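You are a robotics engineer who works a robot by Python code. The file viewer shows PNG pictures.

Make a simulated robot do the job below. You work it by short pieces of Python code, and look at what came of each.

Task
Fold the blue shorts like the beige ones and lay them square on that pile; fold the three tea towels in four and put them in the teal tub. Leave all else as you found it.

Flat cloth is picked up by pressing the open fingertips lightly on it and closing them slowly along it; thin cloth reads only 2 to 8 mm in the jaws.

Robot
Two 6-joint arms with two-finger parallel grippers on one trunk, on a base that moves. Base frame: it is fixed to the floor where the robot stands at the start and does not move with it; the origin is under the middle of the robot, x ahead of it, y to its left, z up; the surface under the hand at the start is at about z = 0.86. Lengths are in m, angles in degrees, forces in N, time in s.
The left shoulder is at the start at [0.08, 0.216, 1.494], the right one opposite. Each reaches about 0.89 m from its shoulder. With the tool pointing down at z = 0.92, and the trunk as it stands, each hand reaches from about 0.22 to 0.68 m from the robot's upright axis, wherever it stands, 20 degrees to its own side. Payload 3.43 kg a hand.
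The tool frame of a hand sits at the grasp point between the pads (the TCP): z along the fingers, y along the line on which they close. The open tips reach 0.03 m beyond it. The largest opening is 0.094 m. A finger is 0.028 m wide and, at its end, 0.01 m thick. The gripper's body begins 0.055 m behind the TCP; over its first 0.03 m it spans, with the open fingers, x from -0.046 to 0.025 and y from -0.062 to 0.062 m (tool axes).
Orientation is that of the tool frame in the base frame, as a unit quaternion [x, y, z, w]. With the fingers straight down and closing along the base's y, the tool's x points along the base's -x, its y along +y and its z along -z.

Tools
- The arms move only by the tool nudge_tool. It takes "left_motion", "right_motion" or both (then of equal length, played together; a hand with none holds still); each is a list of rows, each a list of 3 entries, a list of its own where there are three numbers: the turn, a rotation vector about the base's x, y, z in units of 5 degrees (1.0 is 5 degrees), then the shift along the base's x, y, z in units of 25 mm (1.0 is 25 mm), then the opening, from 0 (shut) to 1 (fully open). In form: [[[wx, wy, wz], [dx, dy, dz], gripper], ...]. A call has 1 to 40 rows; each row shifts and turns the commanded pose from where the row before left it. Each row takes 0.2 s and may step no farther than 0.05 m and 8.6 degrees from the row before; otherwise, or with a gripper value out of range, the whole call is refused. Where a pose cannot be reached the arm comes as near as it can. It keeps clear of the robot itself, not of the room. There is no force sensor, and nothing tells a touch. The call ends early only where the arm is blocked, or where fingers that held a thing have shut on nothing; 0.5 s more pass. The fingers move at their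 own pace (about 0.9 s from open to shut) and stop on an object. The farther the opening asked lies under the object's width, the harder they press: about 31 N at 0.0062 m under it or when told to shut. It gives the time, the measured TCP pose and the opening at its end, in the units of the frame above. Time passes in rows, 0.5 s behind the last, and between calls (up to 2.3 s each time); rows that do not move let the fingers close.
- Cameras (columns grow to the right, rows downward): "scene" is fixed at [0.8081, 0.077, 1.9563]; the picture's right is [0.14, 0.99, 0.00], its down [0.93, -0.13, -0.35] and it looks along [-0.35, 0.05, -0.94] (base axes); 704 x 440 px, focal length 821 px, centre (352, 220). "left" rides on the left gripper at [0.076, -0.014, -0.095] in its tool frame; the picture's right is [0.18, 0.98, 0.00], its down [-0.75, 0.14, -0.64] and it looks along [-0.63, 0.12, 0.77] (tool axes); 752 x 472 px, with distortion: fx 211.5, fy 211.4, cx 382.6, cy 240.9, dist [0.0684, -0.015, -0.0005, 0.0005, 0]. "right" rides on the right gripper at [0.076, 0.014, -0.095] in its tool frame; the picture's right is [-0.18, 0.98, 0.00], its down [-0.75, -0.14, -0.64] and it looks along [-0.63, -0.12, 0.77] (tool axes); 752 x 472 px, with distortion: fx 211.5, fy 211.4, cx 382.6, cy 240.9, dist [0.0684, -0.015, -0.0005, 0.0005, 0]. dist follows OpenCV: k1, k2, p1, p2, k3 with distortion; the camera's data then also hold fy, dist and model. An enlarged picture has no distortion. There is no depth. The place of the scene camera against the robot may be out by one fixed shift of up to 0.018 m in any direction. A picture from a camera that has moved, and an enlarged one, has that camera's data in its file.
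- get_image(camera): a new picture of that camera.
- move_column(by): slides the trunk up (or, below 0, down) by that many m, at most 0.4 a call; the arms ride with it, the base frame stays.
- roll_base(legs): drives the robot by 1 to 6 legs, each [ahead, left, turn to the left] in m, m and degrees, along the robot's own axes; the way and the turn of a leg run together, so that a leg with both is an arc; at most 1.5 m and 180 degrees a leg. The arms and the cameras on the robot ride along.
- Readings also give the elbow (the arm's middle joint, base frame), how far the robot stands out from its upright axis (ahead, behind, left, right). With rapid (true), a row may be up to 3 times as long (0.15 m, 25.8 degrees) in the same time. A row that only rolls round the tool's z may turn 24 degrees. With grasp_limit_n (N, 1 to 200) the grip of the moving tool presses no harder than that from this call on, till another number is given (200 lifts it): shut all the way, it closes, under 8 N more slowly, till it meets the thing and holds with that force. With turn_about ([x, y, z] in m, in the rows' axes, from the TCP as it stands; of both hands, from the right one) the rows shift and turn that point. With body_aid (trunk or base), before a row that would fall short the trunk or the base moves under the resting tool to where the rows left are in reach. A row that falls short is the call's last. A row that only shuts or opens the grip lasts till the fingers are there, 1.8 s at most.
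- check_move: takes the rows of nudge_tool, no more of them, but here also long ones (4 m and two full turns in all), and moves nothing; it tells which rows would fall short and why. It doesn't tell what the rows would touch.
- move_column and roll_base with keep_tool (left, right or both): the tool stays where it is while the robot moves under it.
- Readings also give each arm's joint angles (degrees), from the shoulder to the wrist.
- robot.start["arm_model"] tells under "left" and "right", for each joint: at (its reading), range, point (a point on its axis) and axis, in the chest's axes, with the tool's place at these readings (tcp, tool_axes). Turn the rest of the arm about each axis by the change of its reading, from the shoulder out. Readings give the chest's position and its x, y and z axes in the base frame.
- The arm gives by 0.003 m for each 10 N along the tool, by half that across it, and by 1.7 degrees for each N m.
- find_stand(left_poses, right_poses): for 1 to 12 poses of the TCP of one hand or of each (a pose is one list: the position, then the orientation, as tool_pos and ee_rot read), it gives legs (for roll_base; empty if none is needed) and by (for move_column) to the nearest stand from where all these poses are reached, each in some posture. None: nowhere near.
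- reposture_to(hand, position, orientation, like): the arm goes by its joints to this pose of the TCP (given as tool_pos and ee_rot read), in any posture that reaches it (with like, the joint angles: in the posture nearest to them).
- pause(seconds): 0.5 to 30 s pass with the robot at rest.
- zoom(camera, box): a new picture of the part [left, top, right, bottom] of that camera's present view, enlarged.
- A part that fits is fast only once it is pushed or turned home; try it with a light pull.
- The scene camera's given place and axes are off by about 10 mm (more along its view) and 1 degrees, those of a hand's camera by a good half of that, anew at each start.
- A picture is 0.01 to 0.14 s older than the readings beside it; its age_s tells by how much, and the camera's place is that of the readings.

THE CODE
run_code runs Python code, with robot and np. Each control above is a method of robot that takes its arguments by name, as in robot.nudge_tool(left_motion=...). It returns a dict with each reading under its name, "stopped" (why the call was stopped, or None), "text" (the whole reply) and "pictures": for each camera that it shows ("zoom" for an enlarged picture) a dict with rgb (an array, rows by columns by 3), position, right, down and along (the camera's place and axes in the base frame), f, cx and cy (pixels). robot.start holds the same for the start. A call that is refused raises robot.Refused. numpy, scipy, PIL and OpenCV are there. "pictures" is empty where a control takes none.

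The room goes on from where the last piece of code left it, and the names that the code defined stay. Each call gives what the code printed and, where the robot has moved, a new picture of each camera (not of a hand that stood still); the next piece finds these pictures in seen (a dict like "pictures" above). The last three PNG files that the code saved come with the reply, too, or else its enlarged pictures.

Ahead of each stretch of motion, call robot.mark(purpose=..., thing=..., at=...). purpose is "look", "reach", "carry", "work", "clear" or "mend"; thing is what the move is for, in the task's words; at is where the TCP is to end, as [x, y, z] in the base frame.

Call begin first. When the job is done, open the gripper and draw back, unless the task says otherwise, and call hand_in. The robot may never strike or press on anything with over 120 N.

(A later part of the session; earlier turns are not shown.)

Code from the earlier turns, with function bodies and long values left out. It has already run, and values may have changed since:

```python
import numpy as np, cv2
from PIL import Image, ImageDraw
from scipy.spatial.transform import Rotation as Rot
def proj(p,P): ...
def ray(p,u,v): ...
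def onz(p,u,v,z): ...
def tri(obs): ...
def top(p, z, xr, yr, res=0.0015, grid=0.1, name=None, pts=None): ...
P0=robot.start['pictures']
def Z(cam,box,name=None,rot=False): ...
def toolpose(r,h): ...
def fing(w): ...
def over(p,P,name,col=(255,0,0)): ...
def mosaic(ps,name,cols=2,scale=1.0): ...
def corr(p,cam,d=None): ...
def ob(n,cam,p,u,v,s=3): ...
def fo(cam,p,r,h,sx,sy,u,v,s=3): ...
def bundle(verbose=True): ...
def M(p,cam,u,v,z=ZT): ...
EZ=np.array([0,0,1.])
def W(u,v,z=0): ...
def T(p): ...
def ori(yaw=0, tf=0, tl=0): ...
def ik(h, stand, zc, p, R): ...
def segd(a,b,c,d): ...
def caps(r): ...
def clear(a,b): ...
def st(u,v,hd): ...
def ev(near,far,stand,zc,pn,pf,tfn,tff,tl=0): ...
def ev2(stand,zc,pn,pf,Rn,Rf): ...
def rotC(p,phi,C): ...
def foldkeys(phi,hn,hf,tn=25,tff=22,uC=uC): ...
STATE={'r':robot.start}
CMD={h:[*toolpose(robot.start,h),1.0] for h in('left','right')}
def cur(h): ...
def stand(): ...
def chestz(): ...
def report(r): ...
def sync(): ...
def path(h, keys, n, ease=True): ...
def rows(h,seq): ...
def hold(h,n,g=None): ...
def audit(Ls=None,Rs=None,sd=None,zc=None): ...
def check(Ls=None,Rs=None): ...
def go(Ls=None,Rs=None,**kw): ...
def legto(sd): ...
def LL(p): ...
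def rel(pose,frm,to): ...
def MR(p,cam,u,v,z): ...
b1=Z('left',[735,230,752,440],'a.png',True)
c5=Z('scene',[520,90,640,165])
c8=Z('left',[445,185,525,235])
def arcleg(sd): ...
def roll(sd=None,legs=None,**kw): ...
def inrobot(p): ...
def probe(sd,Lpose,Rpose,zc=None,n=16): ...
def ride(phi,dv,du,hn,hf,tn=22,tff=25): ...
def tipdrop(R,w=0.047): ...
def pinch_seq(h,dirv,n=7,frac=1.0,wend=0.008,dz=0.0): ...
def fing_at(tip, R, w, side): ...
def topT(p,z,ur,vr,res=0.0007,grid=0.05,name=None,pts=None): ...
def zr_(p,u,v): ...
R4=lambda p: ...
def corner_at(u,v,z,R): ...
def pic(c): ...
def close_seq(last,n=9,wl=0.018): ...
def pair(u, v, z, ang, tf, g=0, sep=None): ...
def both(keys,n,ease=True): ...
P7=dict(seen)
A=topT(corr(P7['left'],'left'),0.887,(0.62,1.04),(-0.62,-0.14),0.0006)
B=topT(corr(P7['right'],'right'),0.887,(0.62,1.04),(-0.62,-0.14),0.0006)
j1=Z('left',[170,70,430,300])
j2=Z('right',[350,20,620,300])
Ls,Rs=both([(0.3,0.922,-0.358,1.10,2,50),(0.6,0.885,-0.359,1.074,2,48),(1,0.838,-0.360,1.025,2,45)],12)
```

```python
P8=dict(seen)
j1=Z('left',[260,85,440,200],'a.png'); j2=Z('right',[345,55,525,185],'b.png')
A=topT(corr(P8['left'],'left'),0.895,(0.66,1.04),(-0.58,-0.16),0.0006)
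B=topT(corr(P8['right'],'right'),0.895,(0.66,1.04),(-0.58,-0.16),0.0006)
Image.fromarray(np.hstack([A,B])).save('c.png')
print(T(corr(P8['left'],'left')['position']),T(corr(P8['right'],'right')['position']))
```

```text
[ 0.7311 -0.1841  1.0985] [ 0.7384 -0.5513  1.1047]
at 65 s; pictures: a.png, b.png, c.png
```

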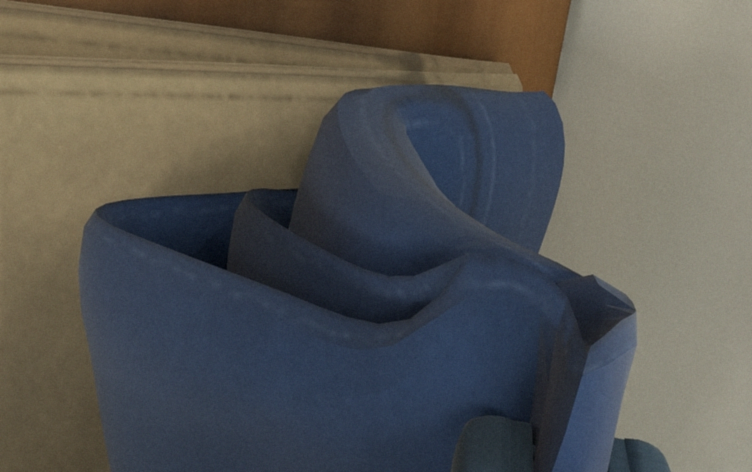

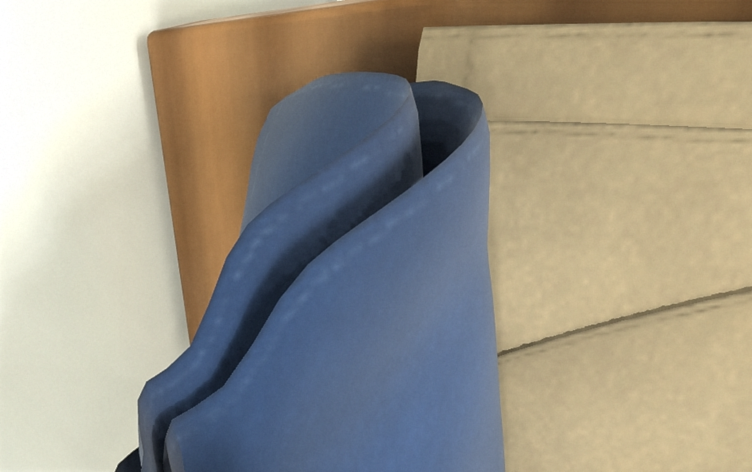

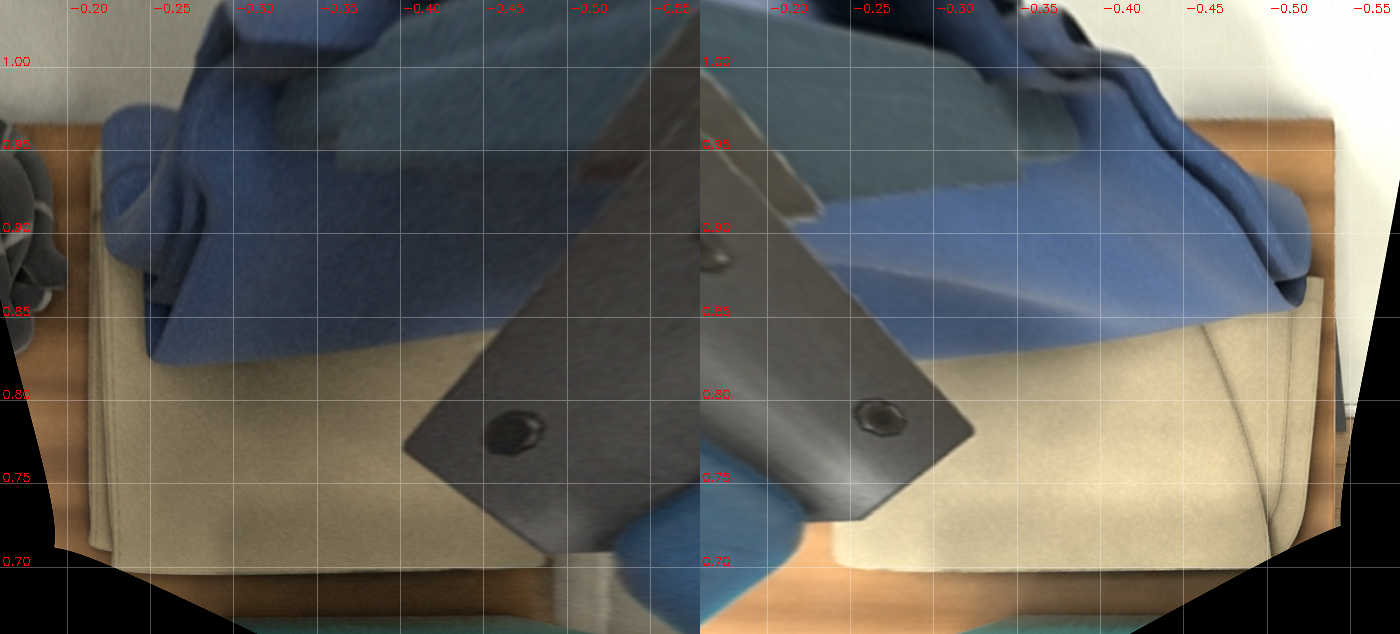

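```python
Ls,Rs=both([(0.5,0.790,-0.361,0.975,2,40),(1,0.756,-0.362,0.930,2,35)],10)
audit(Ls,Rs)
robot.mark(purpose='carry',thing='blue shorts',at=LL(Rs[-1][0]))
r=go(Ls,Rs)
P9={c:pic(c) for c in('left','right')}
j1=Z('left',[270,80,500,230]); j2=Z('right',[290,70,520,220]); mosaic([j1,j2],'a.png')
A=topT(corr(P9['left'],'left'),0.90,(0.64,1.04),(-0.58,-0.16),0.0006)
B=topT(corr(P9['right'],'right'),0.895,(0.64,1.04),(-0.58,-0.16),0.0006)
Image.fromarray(np.hstack([A,B])).save('c.png')
print(T(corr(P9['left'],'left')['position']),T(corr(P9['right'],'right')['position']))
```

```text
margin L,R [41.  45.1] at [9 0] clear 0.106 at 9 elbow z 1.163
   left max step 15.3 mm 1.2 deg
   right max step 15.3 mm 1.2 deg
t 67.3 stopped: None | stand [ 0.1222 -0.1573] -10.0 zc 1.4938
   left [ 0.7354 -0.2568  0.9551] w 0.0091 err mm [0.2 0.2 0.5] 0.2 q [-28.4, 21.8, 0.0, 66.3, -24.6, -62.3, -43.3]
   right [ 0.7426 -0.4683  0.9541] w 0.0114 err mm [ 0.2 -0.  -0.5] 0.3 q [0.9, 19.1, 0.0, 70.1, 9.2, -55.3, -105.7]
[ 0.6635 -0.185   1.02  ] [ 0.6722 -0.5528  1.0269]
at 67 s; pictures: scene, right, left, a.png, c.png
```

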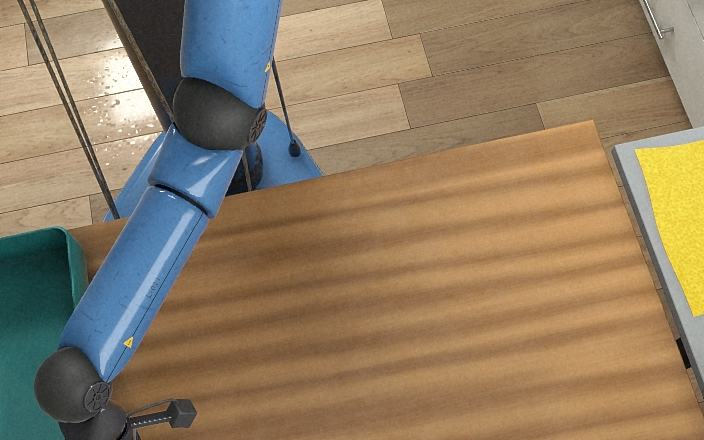

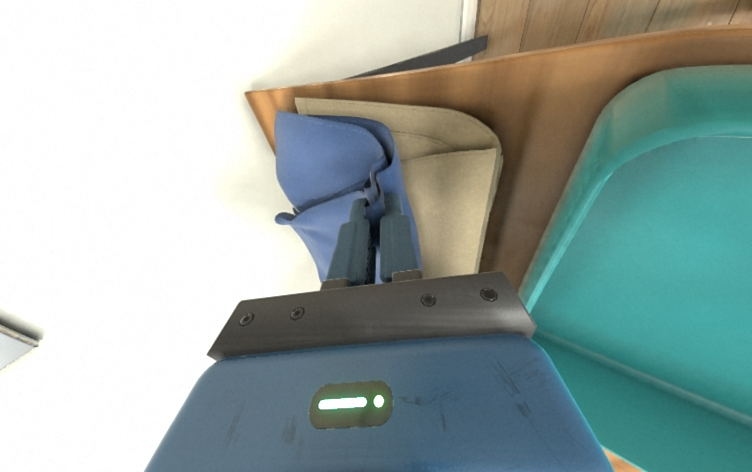

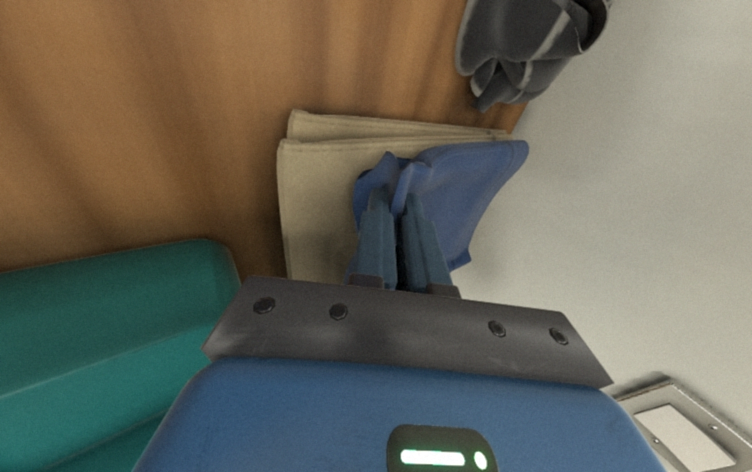

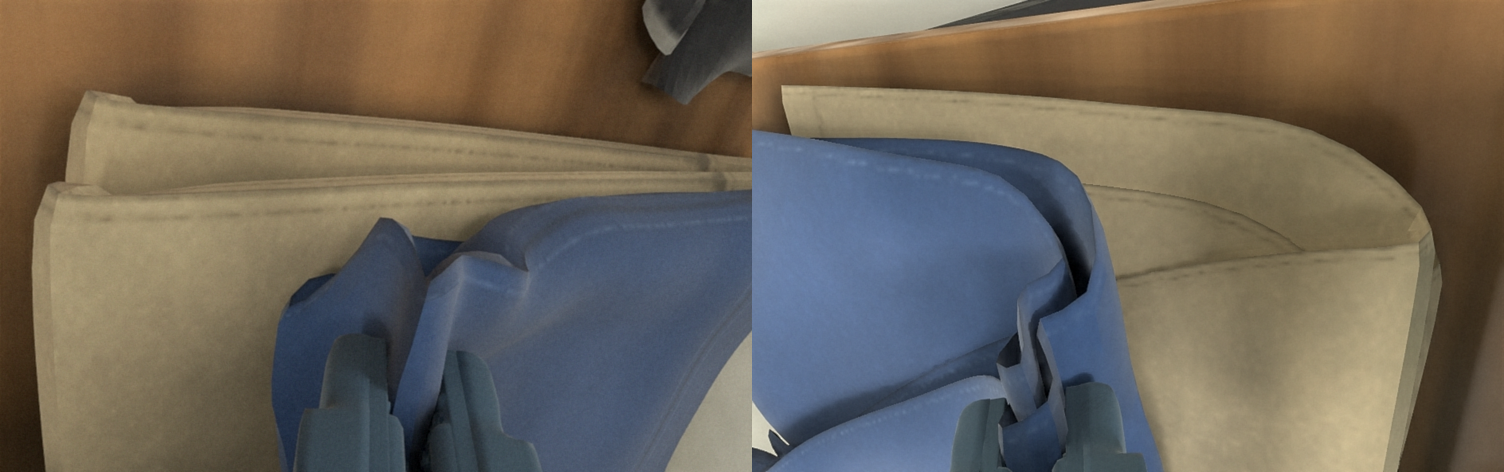

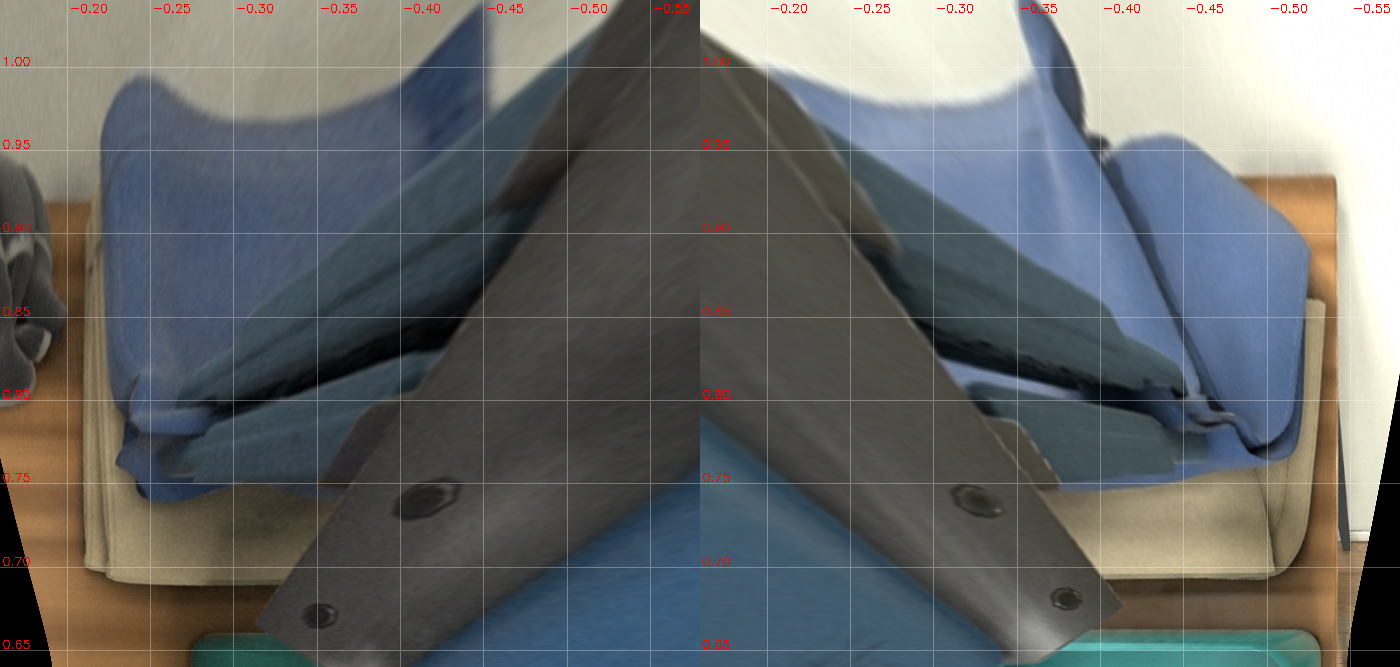

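```python
Ls,Rs=both([(0.55,0.738,-0.362,0.920,1.5,36),(1,0.732,-0.362,0.909,1.5,36)],6)
audit(Ls,Rs)
robot.mark(purpose='carry',thing='blue shorts',at=LL(Rs[-1][0]))
r=go(Ls,Rs)
P9={c:pic(c) for c in('left','right')}
j1=Z('left',[270,90,550,290]); j2=Z('right',[250,80,530,280]); mosaic([j1,j2],'a.png')
```

```text
margin L,R [41.7 46.4] at [5 0] clear 0.106 at 5 elbow z 1.153
   left max step 7.0 mm 0.5 deg
   right max step 7.6 mm 0.5 deg
t 69.0 stopped: None | stand [ 0.1222 -0.1573] -10.0 zc 1.4938
   left [ 0.7116 -0.2561  0.9341] w 0.0094 err mm [-0.1  0.7  0.8] 0.1 q [-30.3, 18.4, 0.0, 67.1, -26.9, -59.9, -40.0]
   right [ 0.7173 -0.4674  0.9332] w 0.0114 err mm [ 0.1  0.8 -0.1] 0.3 q [1.3, 14.7, 0.0, 72.5, 9.4, -52.4, -106.1]
at 69 s; pictures: scene, right, left, a.png
```

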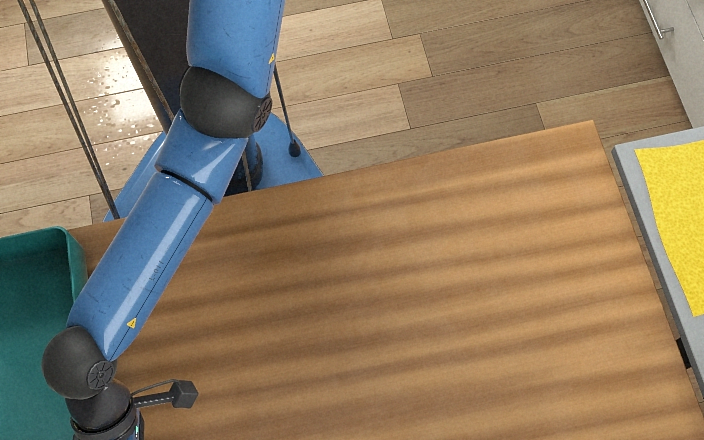

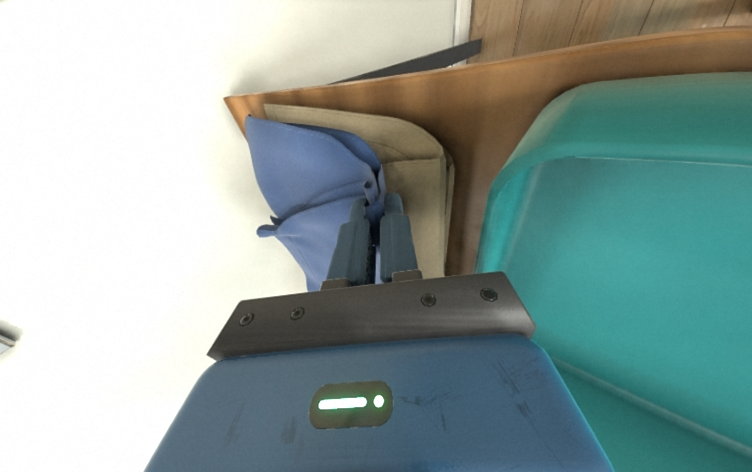

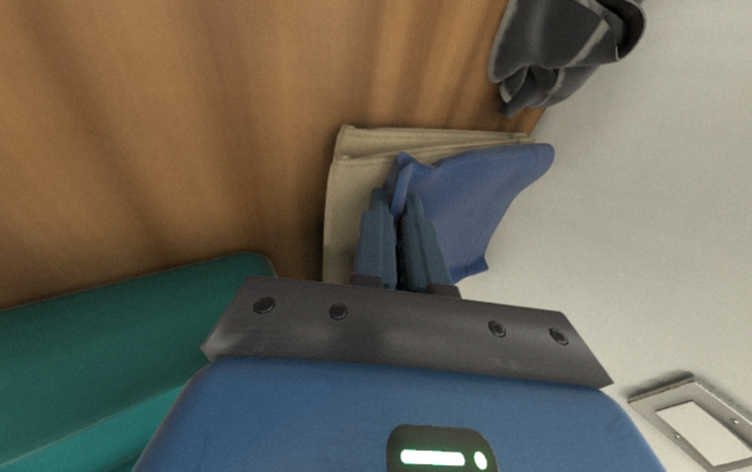

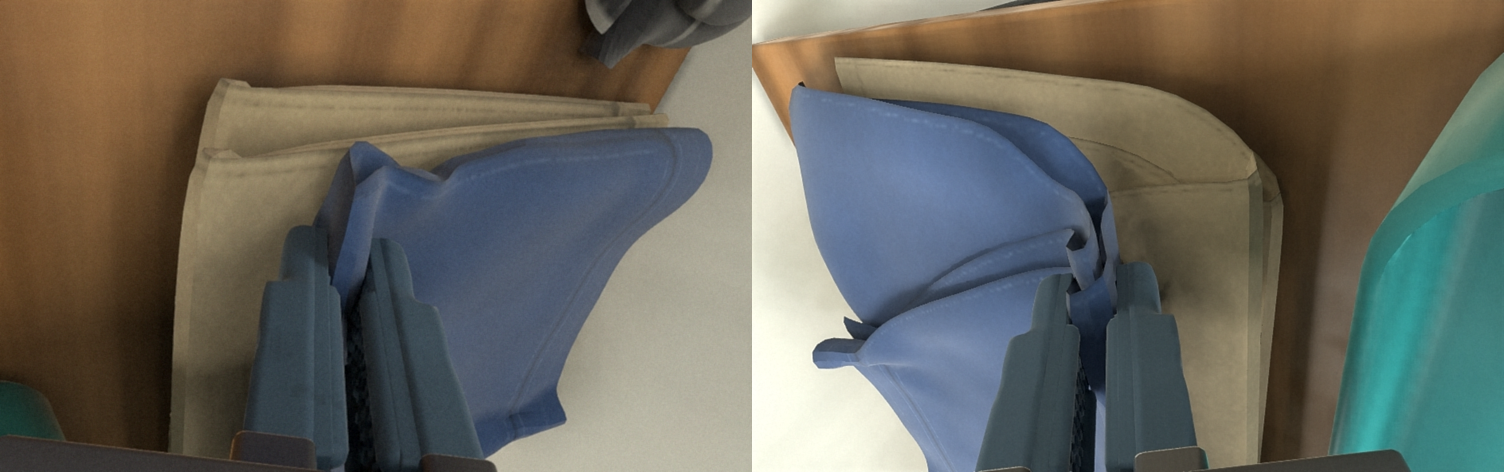

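```python
go_=0.034/0.094
Ls,Rs=both([(0.3,0.730,-0.362,0.912,1.5,33,go_),(0.55,0.714,-0.362,0.926,1.5,22,go_),(1,0.70,-0.362,1.02,1.5,15,go_)],13,False)
audit(Ls,Rs)
robot.mark(purpose='clear',thing='blue shorts',at=LL(Rs[-1][0]))
r=go(Ls,Rs)
P10={c:pic(c) for c in('left','right')}
j1=Z('left',[330,70,620,290]); j2=Z('right',[160,60,450,280]); mosaic([j1,j2],'a.png')
A=topT(corr(P10['left'],'left'),0.905,(0.64,1.04),(-0.58,-0.16),0.0006)
B=topT(corr(P10['right'],'right'),0.90,(0.64,1.04),(-0.58,-0.16),0.0006)
Image.fromarray(np.hstack([A,B])).save('c.png')
print(T(corr(P10['left'],'left')['position']),T(corr(P10['right'],'right')['position']))
```

```text
margin L,R [18.3 20. ] at [12 12] clear 0.106 at 0 elbow z 1.153
   left max step 22.5 mm 4.2 deg
   right max step 22.5 mm 4.2 deg
t 72.2 stopped: None | stand [ 0.1222 -0.1573] -10.0 zc 1.4937
   left [ 0.6896 -0.2563  1.0493] w 0.0338 err mm [0.1 0.2 0.3] 0.1 q [-26.8, 24.7, 0.0, 84.1, -9.3, -96.8, -53.8]
   right [ 0.6951 -0.4675  1.0483] w 0.0343 err mm [ 0.   0.5 -0.7] 0.4 q [0.2, 22.7, 0.0, 87.1, 3.3, -94.7, -100.8]
[ 0.6445 -0.1836  1.1339] [ 0.6529 -0.5506  1.1416]
at 72 s; pictures: scene, right, left, a.png, c.png
```

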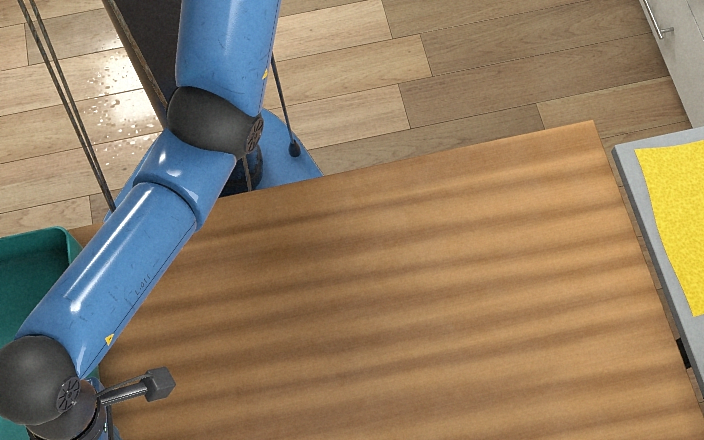

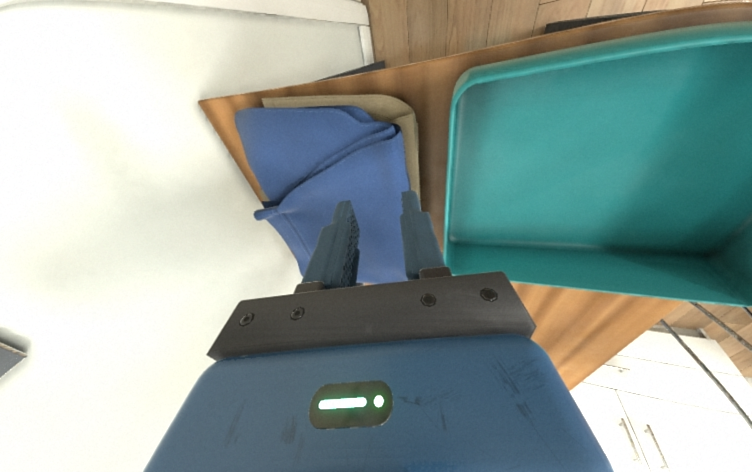

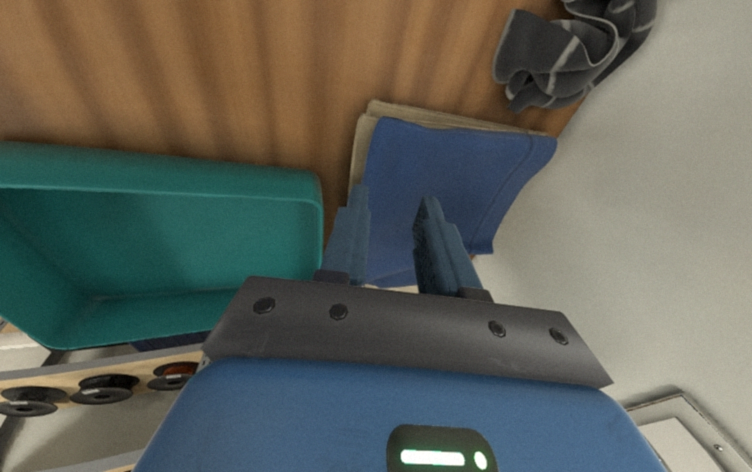

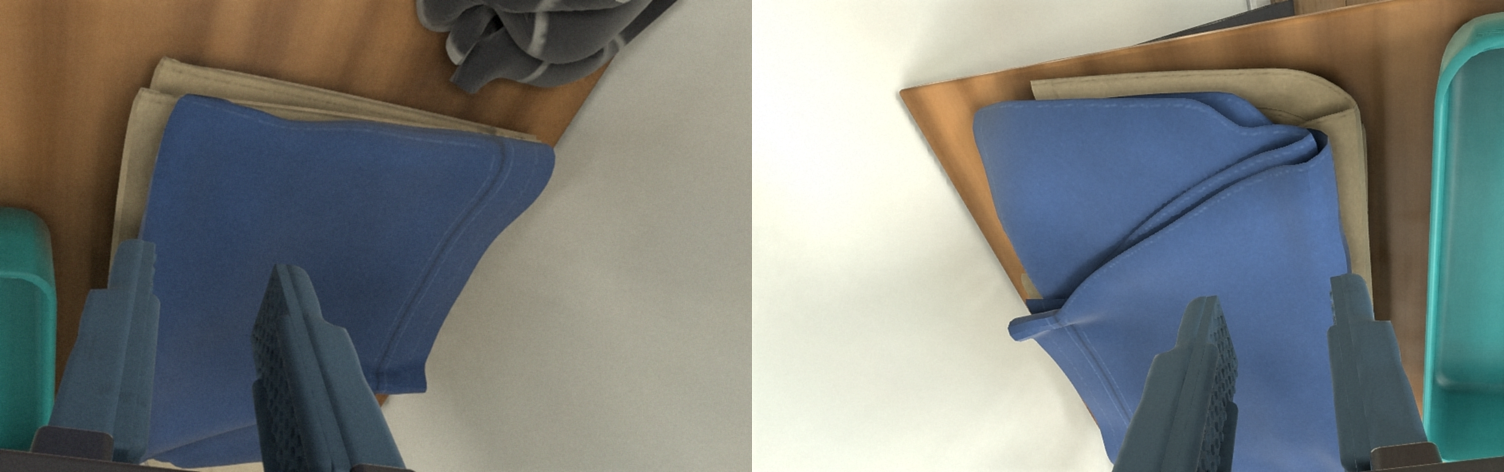

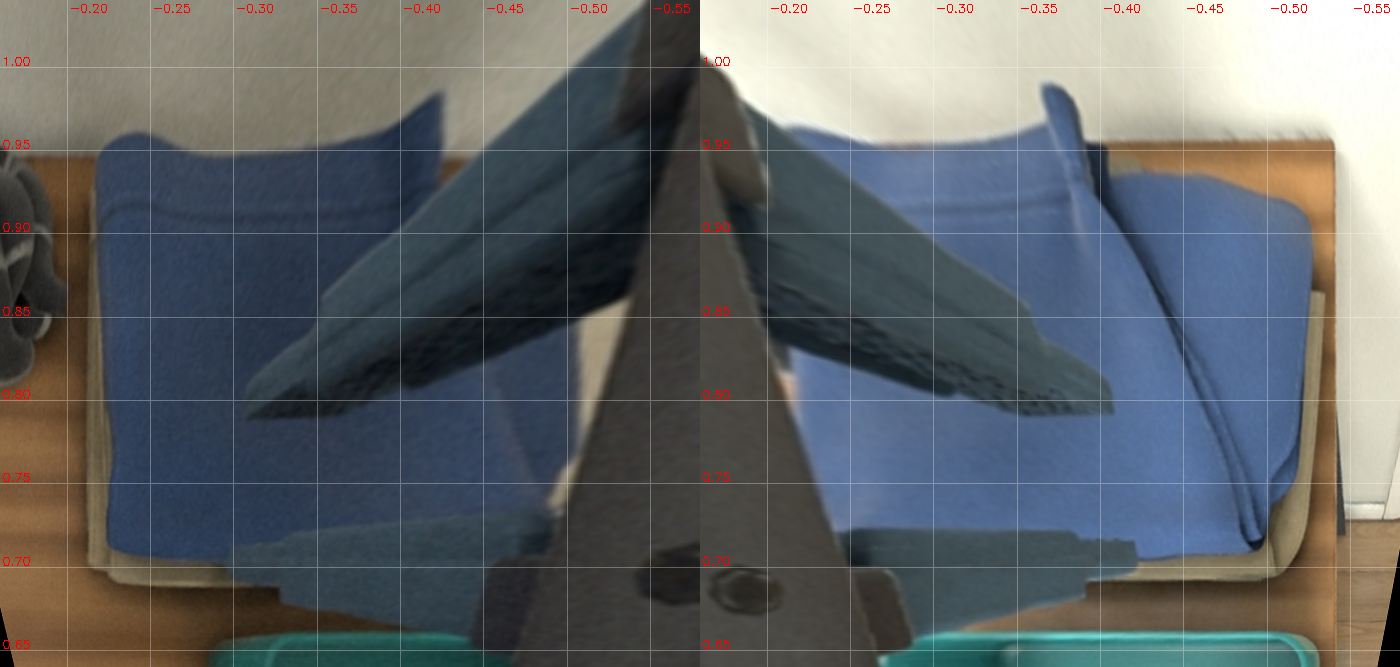

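```python
A=topT(corr(P0['left'],'left'),0.875,(0.3,0.85),(0.42,1.5),0.001)
B=topT(corr(b1,'left'),0.875,(0.3,0.85),(0.42,1.5),0.001)
Image.fromarray(np.vstack([A,B])).save('a.png')
k1=Z('right',[540,270,752,472],'b.png',True)
k2=Z('right',[620,330,752,472],'c.png',True)
```

```text
at 72 s; pictures: a.png, b.png, c.png
```

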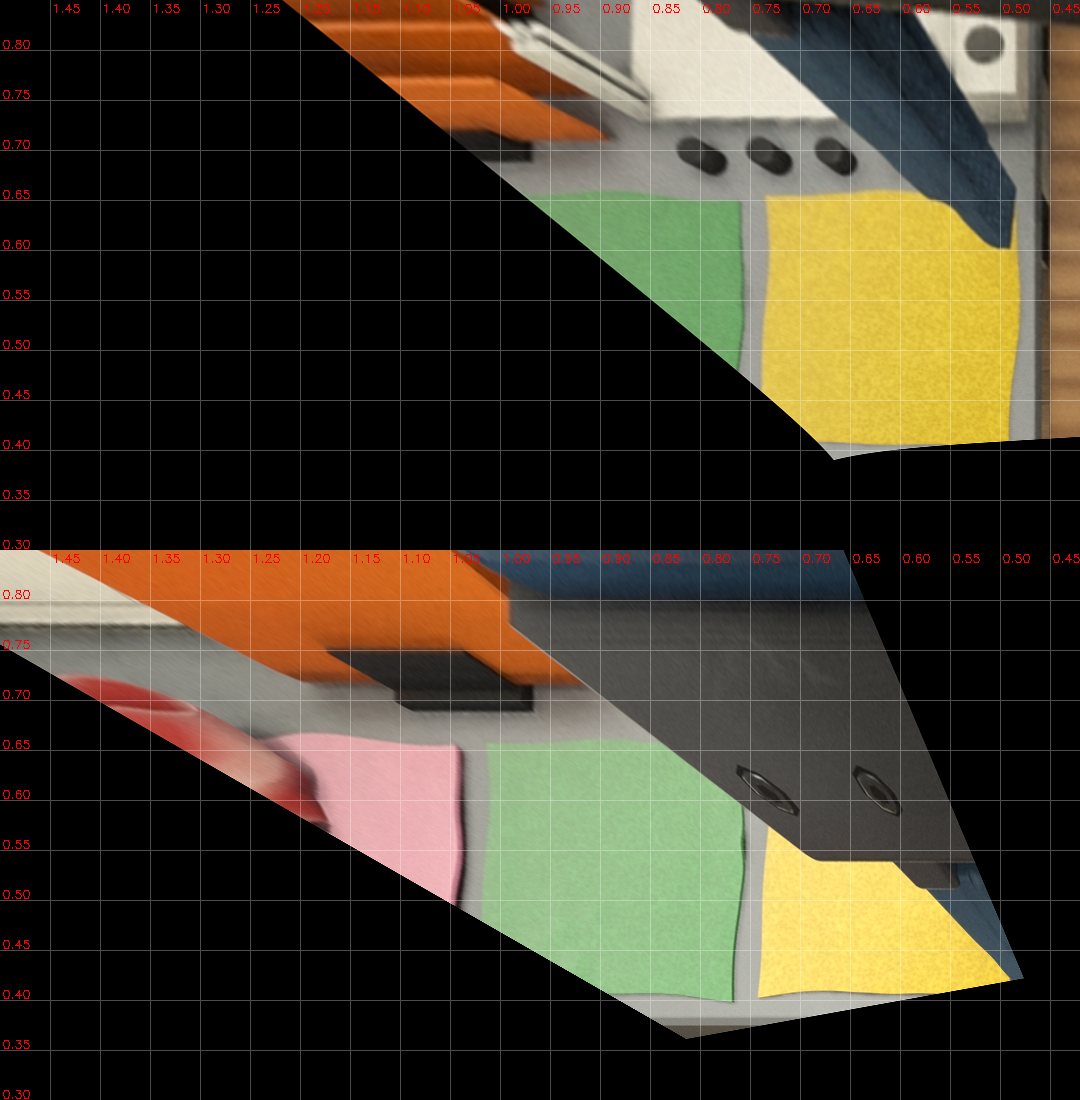

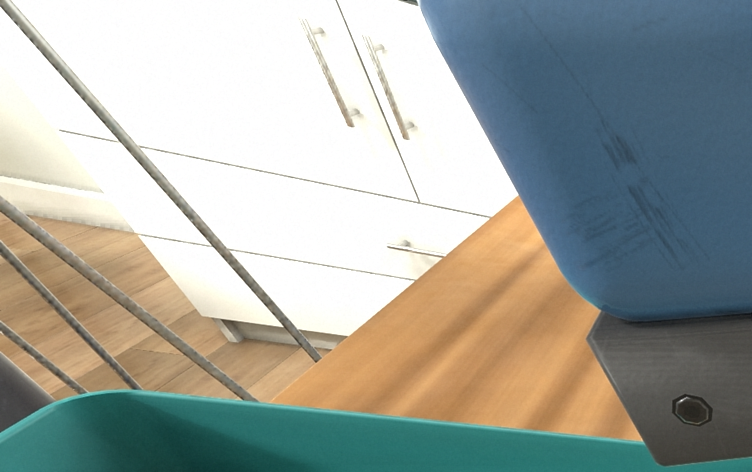

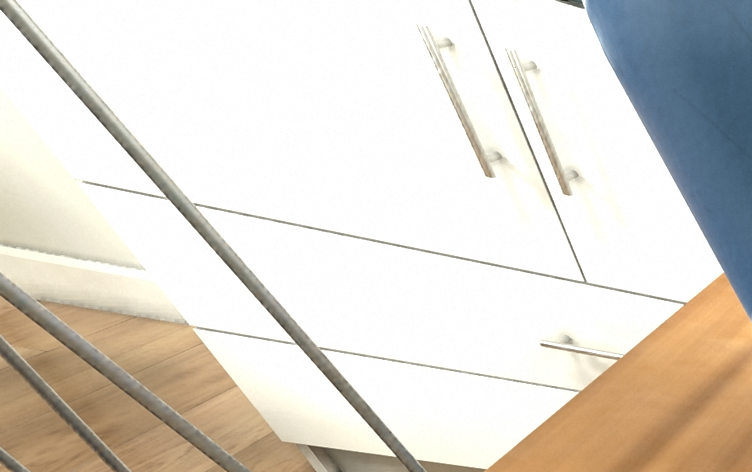

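```python
SD3=st(0.05,0.65,0)
def basepts():
    half=[(0.238,0),(0.238,0.12),(0.237,0.205),(0.205,0.272),(0.16,0.295),(0.09,0.305),(0.01,0.29),(-0.08,0.26),(-0.2,0.2),(-0.33,0.08)]
    P=np.array(half+[(x,-y) for x,y in half[::-1]]); Q=np.vstack([P,P[:1]])
    return np.vstack([Q[i]+np.linspace(0,1,6)[:,None]*(Q[i+1]-Q[i]) for i in range(len(P))])
BOX={'legR':(0.36,0.397,-0.518,-0.481),'legL':(0.36,0.397,0.325,0.362),'cab':(-0.6,0.37,1.04,1.6)}
def boxd(p,b): return np.hypot(np.maximum(0,np.maximum(b[0]-p[:,0],p[:,0]-b[1])),np.maximum(0,np.maximum(b[2]-p[:,1],p[:,1]-b[3])))
def sweep(legs,s0=None):
    x,y,h=s0 or stand(); B=basepts(); m={k:9 for k in BOX}
    for a,l,t in legs:
        for i in range(40):
            hm=h+np.radians(t)/80; x+=(a*np.cos(hm)-l*np.sin(hm))/40; y+=(a*np.sin(hm)+l*np.cos(hm))/40; h+=np.radians(t)/40
            P=np.stack([x+B[:,0]*np.cos(h)-B[:,1]*np.sin(h),y+B[:,0]*np.sin(h)+B[:,1]*np.cos(h),0*B[:,0]],1); P=T(P)
            for k,b in BOX.items(): m[k]=min(m[k],float(boxd(P,b).min()))
    return {k:round(v,3) for k,v in m.items()}
lg=[arcleg(SD3)]; print(lg,sweep(lg))
for s in(st(0.03,0.65,0),st(0.05,0.65,-5),st(0.04,0.66,-10)): print(sweep([arcleg(s)]))
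```

```text
[[-0.14250056455412854, 0.7989246873387562, 10.000000000000002]] {'legR': 0.091, 'legL': 0.0, 'cab': 0.085}
{'legR': 0.091, 'legL': 0.0, 'cab': 0.085}
{'legR': 0.092, 'legL': 0.0, 'cab': 0.094}
{'legR': 0.093, 'legL': 0.002, 'cab': 0.095}
at 72 s; pictures: none, as the robot has not moved
```

```python
def arcleg2(s0,s1):
    d=Rot.from_euler('z',-s0[2]).apply([s1[0]-s0[0],s1[1]-s0[1],0]); t=s1[2]-s0[2]
    if abs(t)<1e-4: return [float(d[0]),float(d[1]),0.0]
    Vm=np.array([[np.sin(t),-(1-np.cos(t))],[1-np.cos(t),np.sin(t)]])/t
    a=np.linalg.solve(Vm,d[:2]); return [float(a[0]),float(a[1]),float(np.degrees(t))]
def route(*sds):
    s=stand(); out=[]
    for x in sds: out.append(arcleg2(s,x)); s=x
    return out
lg=route(st(0.06,0.03,0),SD3); print(sweep(lg))
assert min(sweep(lg).values())>0.035
robot.mark(purpose='reach',thing='tea towels',at=LL(W(0.53,0.62,0.95)))
r=roll(legs=lg)
```

```text
{'legR': 0.083, 'legL': 0.065, 'cab': 0.085}
legs [[-0.078, 0.181, 10.0], [-0.01, 0.62, 0.0]]
t 77.6 stopped: None | stand [0.0454 0.6554] 0.2 zc 1.4937
   left [0.6239 0.6538 1.0491] w 0.0338 err mm [0. 0. 0.] 0.0 q [-26.8, 24.8, 0.0, 84.0, -9.3, -96.8, -53.8]
   right [0.6662 0.4463 1.0481] w 0.0343 err mm [0. 0. 0.] 0.0 q [0.1, 22.9, 0.0, 86.9, 2.9, -95.0, -100.8]
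at 78 s; pictures: scene, right, left
```

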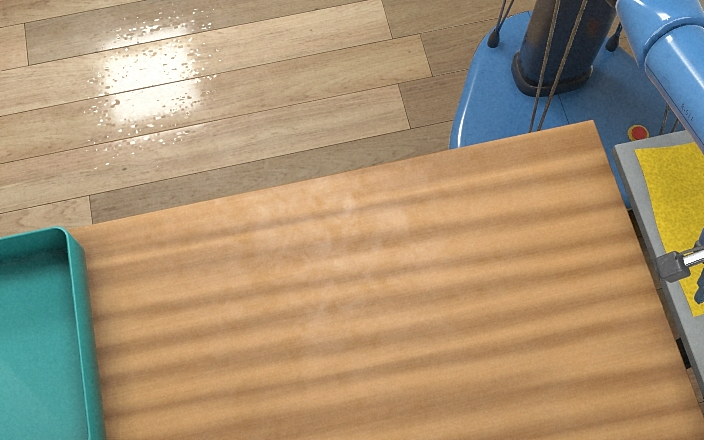

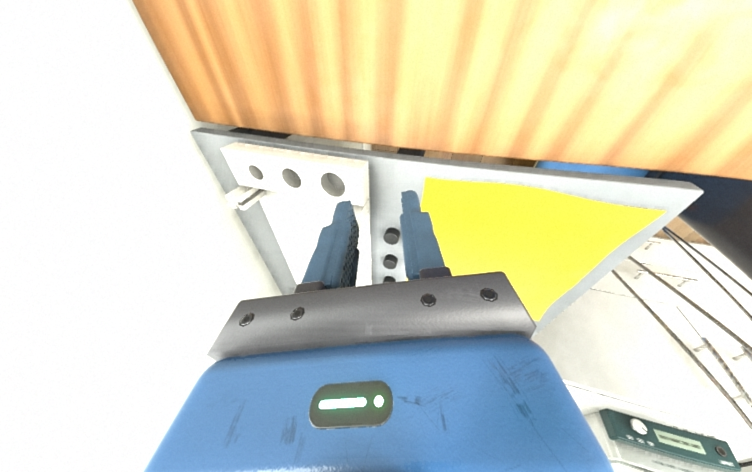

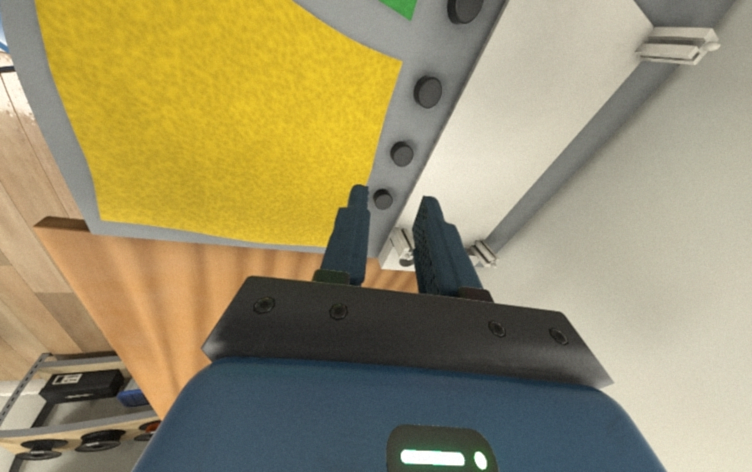

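```python
P11=dict(seen); S11=STATE['r']
A=topT(corr(P11['left'],'left'),0.875,(0.35,0.75),(0.42,0.85),0.0006)
B=topT(corr(P11['right'],'right'),0.875,(0.35,0.75),(0.42,0.85),0.0006)
Image.fromarray(np.hstack([A,B])).save('a.png')
m1=Z('left',[62,195,142,245]); m2=Z('right',[625,187,705,237]); m3=Z('right',[386,153,466,203]); m4=Z('left',[362,35,442,85])
mosaic([m1,m2,m3,m4],'b.png')
```

```text
at 78 s; pictures: a.png, b.png
```

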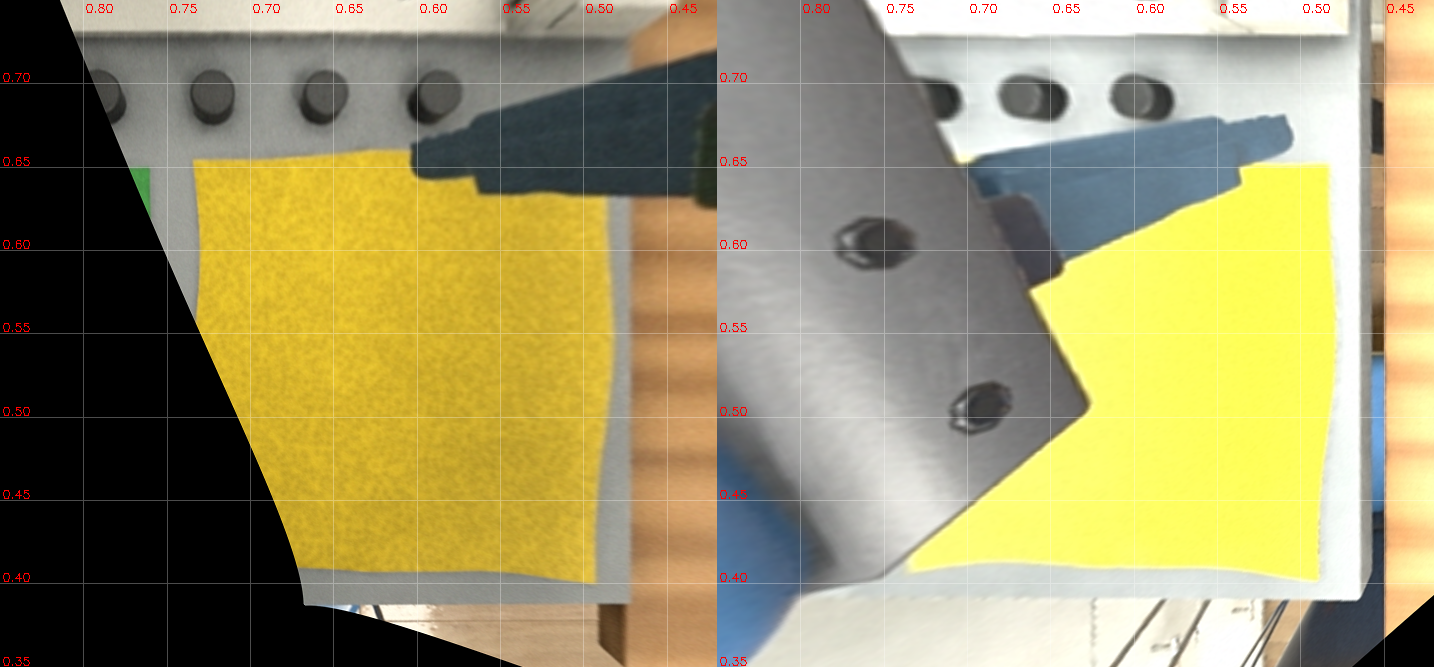

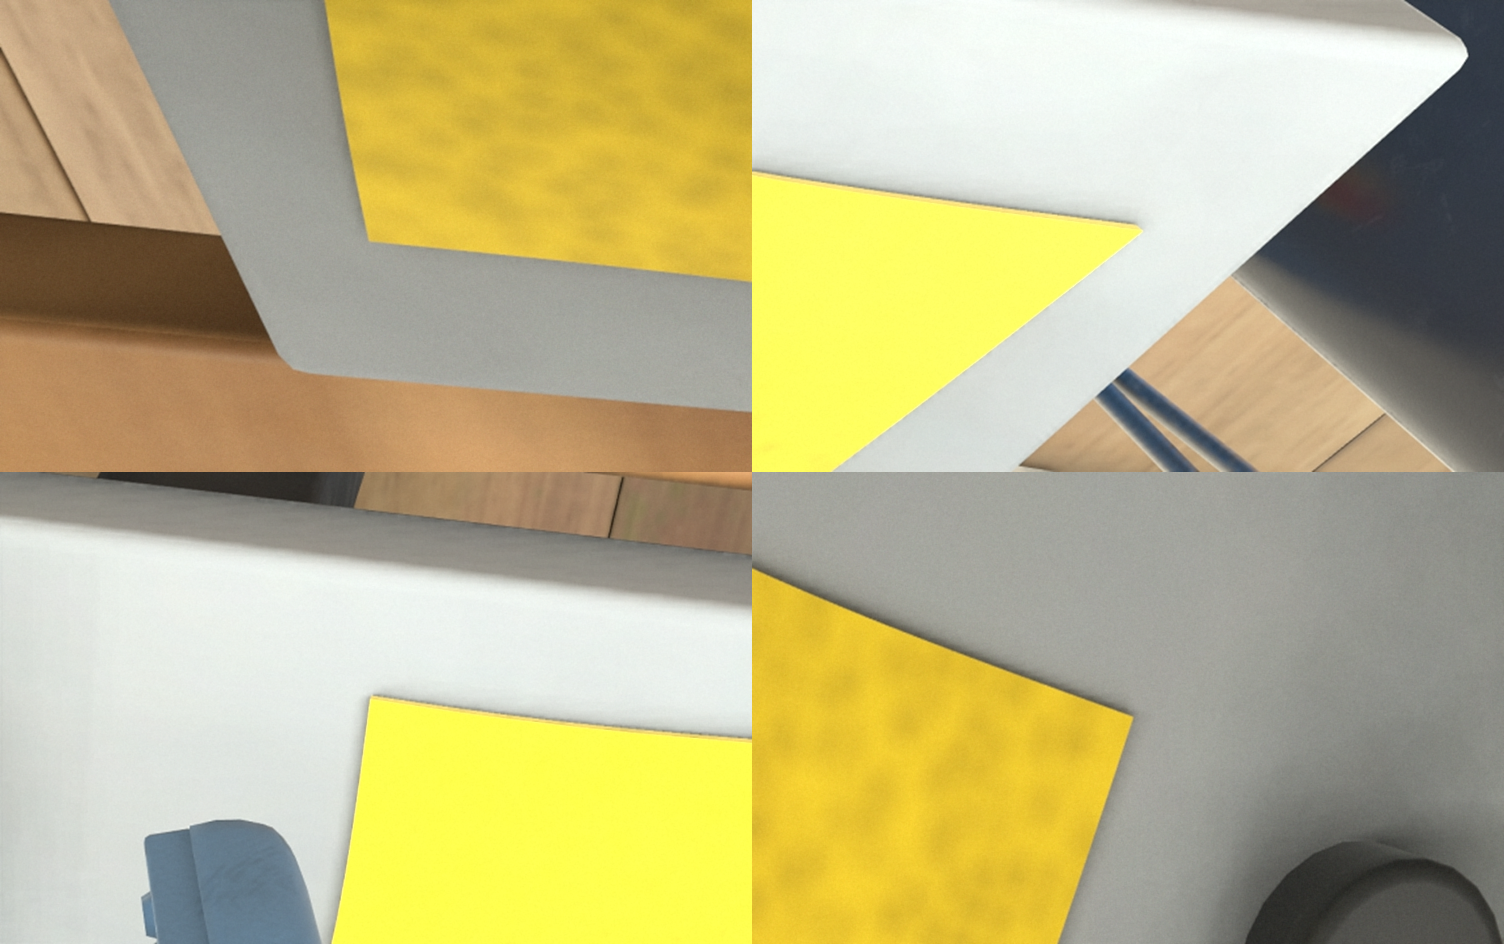

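```python
X,e=tri([(corr(m1,'left'),369,241),(corr(m2,'right'),389,230),(corr(c5,'scene'),670,348),(corr(c8,'left'),346,279)]); print(T(X),np.round(e,4))
RL0,RR0=ori(-90,0,0),ori(90,0,0)
gw=0.05/0.094
ZC=0.8715
gl=W(0.532,0.700,ZC+0.03); gr=W(0.529,0.518,ZC+0.03)
Ls=path('left',[(0.7,gl+[0,0,0.035],RL0,gw),(0.87,gl+[0,0,0.008],RL0,gw),(1,gl,RL0,gw)],15); Rs=path('right',[(0.7,gr+[0,0,0.035],RR0,gw),(0.87,gr+[0,0,0.008],RR0,gw),(1,gr,RR0,gw)],15)
audit(Ls,Rs)
robot.mark(purpose='reach',thing='yellow tea towel',at=LL(gl))
r=go(Ls,Rs)
```

```text
[0.399  0.4914 0.8738] [0.0003 0.0009 0.0008 0.0004]
margin L,R [14.9 13.7] at [4 5] clear 0.082 at 12 elbow z 1.141
   left max step 18.6 mm 2.7 deg
   right max step 24.6 mm 2.7 deg
t 80.8 stopped: None | stand [0.0453 0.6557] 0.2 zc 1.4941
   left [0.5318 0.7022 0.9065] w 0.0497 err mm [-0.5  2.1  5. ] 0.4 q [-22.4, 13.8, 0.0, 75.6, 0.0, -89.4, -67.5]
   right [0.5287 0.5204 0.9064] w 0.0504 err mm [-0.5  2.4  4.9] 0.3 q [-11.6, 9.0, 0.0, 82.1, -0.2, -91.0, -78.3]
at 81 s; pictures: scene, right, left
```

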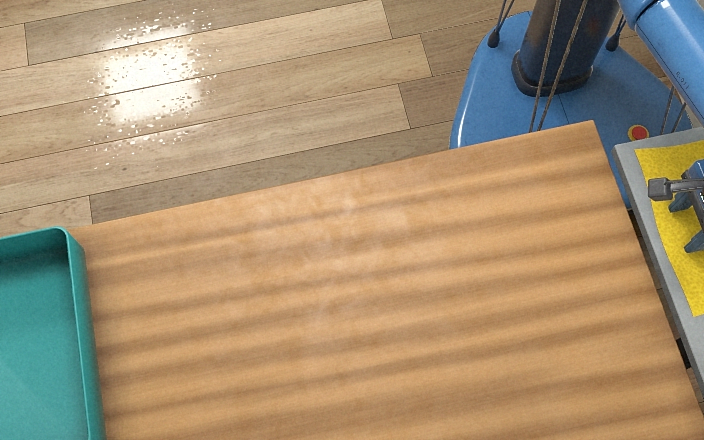

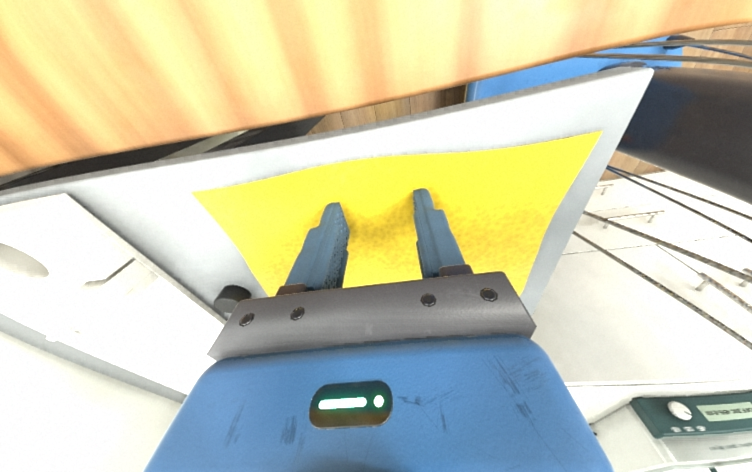

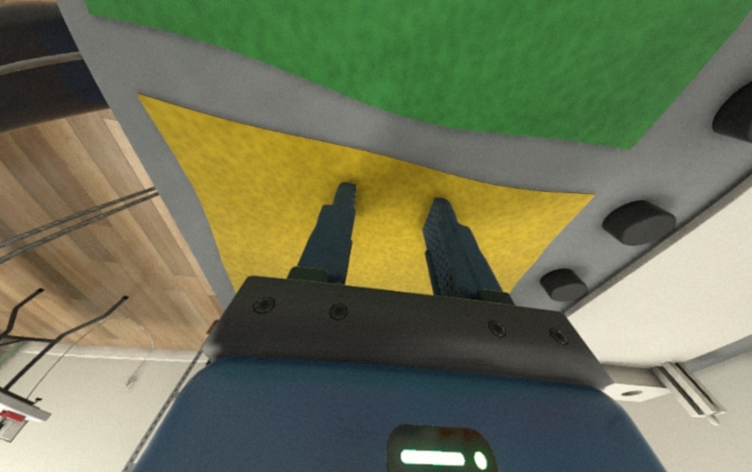

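```python
def close2(h,n=7,dz=0.0,wl=0.014):
    p,R,g=CMD[h]; ws=list(np.linspace(g*0.094,wl,n+1)[1:])+[0]*4
    return [(p+EZ*dz,R,w/0.094) for w in ws]
Ls=close2('left',dz=0.002); Rs=close2('right',dz=0.002)
r=go(Ls,Rs)
```

```text
t 90.1 stopped: None | stand [0.0454 0.6557] 0.2 zc 1.4938
   left [0.5324 0.7013 0.9066] w 0.0031 err mm [0.2 1.3 3.1] 0.2 q [-22.5, 13.8, 0.0, 75.7, -0.1, -89.5, -67.7]
   right [0.5286 0.5203 0.9064] w 0.0049 err mm [-0.6  2.3  2.9] 0.4 q [-11.6, 8.7, 0.0, 82.6, -0.2, -91.1, -78.4]
at 90 s; pictures: scene, right, left
```

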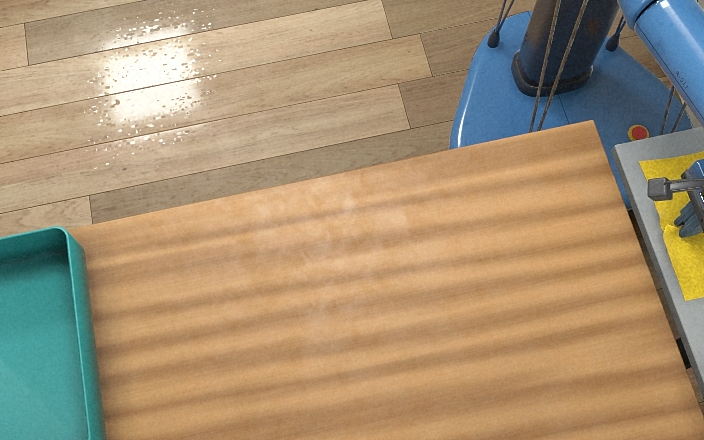

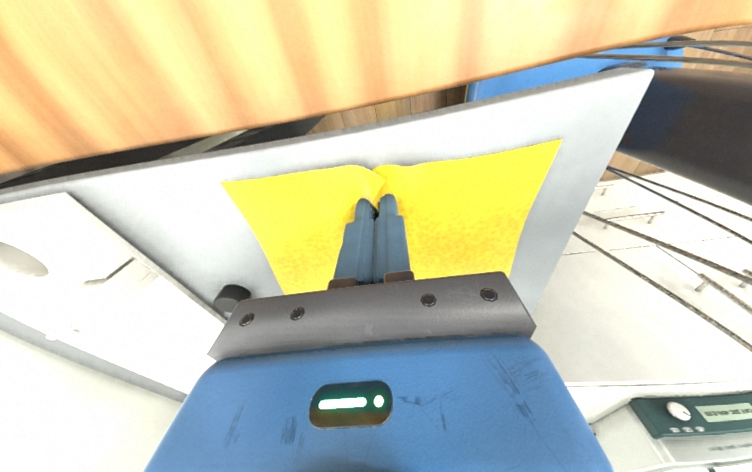

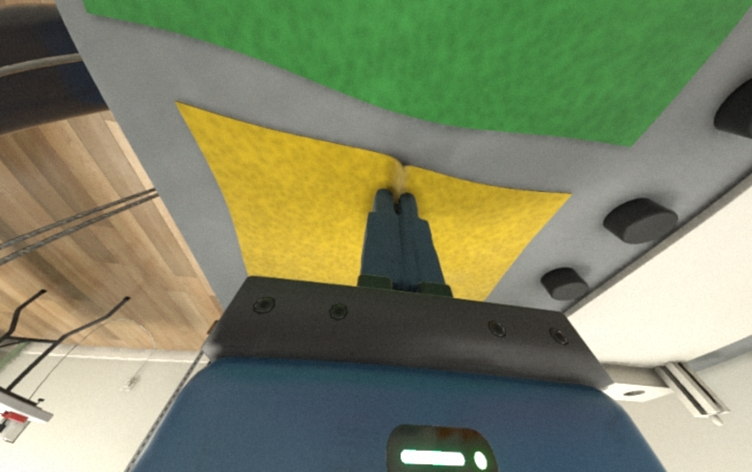

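```python
SEP=float(np.linalg.norm(CMD['left'][0]-CMD['right'][0])); print(SEP)
Ls,Rs=both([(0.55,0.535,0.609,0.95,-1,6),(1,0.565,0.609,0.998,-1,15)],11)
audit(Ls,Rs)
robot.mark(purpose='work',thing='yellow tea towel',at=LL(Ls[-1][0]))
r=go(Ls,Rs)
j1=Z('left',[250,70,500,240]); j2=Z('right',[260,70,510,240]); mosaic([j1,j2],'a.png')
```

```text
0.18202472359544994
margin L,R [16.4 15.4] at [6 6] clear 0.082 at 6 elbow z 1.137
   left max step 14.6 mm 2.0 deg
   right max step 14.6 mm 2.0 deg
t 93.1 stopped: None | stand [0.0454 0.6557] 0.2 zc 1.4937
   left [0.5588 0.702  1.0274] w 0.0023 err mm [-0.2  1.9  0.4] 0.2 q [-23.6, 10.9, 0.0, 100.3, -5.5, -97.5, -69.0]
   right [0.555  0.5203 1.0275] w 0.0023 err mm [-0.8  2.1  0.5] 0.1 q [-12.5, 6.3, 0.0, 106.4, -3.5, -98.0, -77.3]
at 94 s; pictures: scene, right, left, a.png
```

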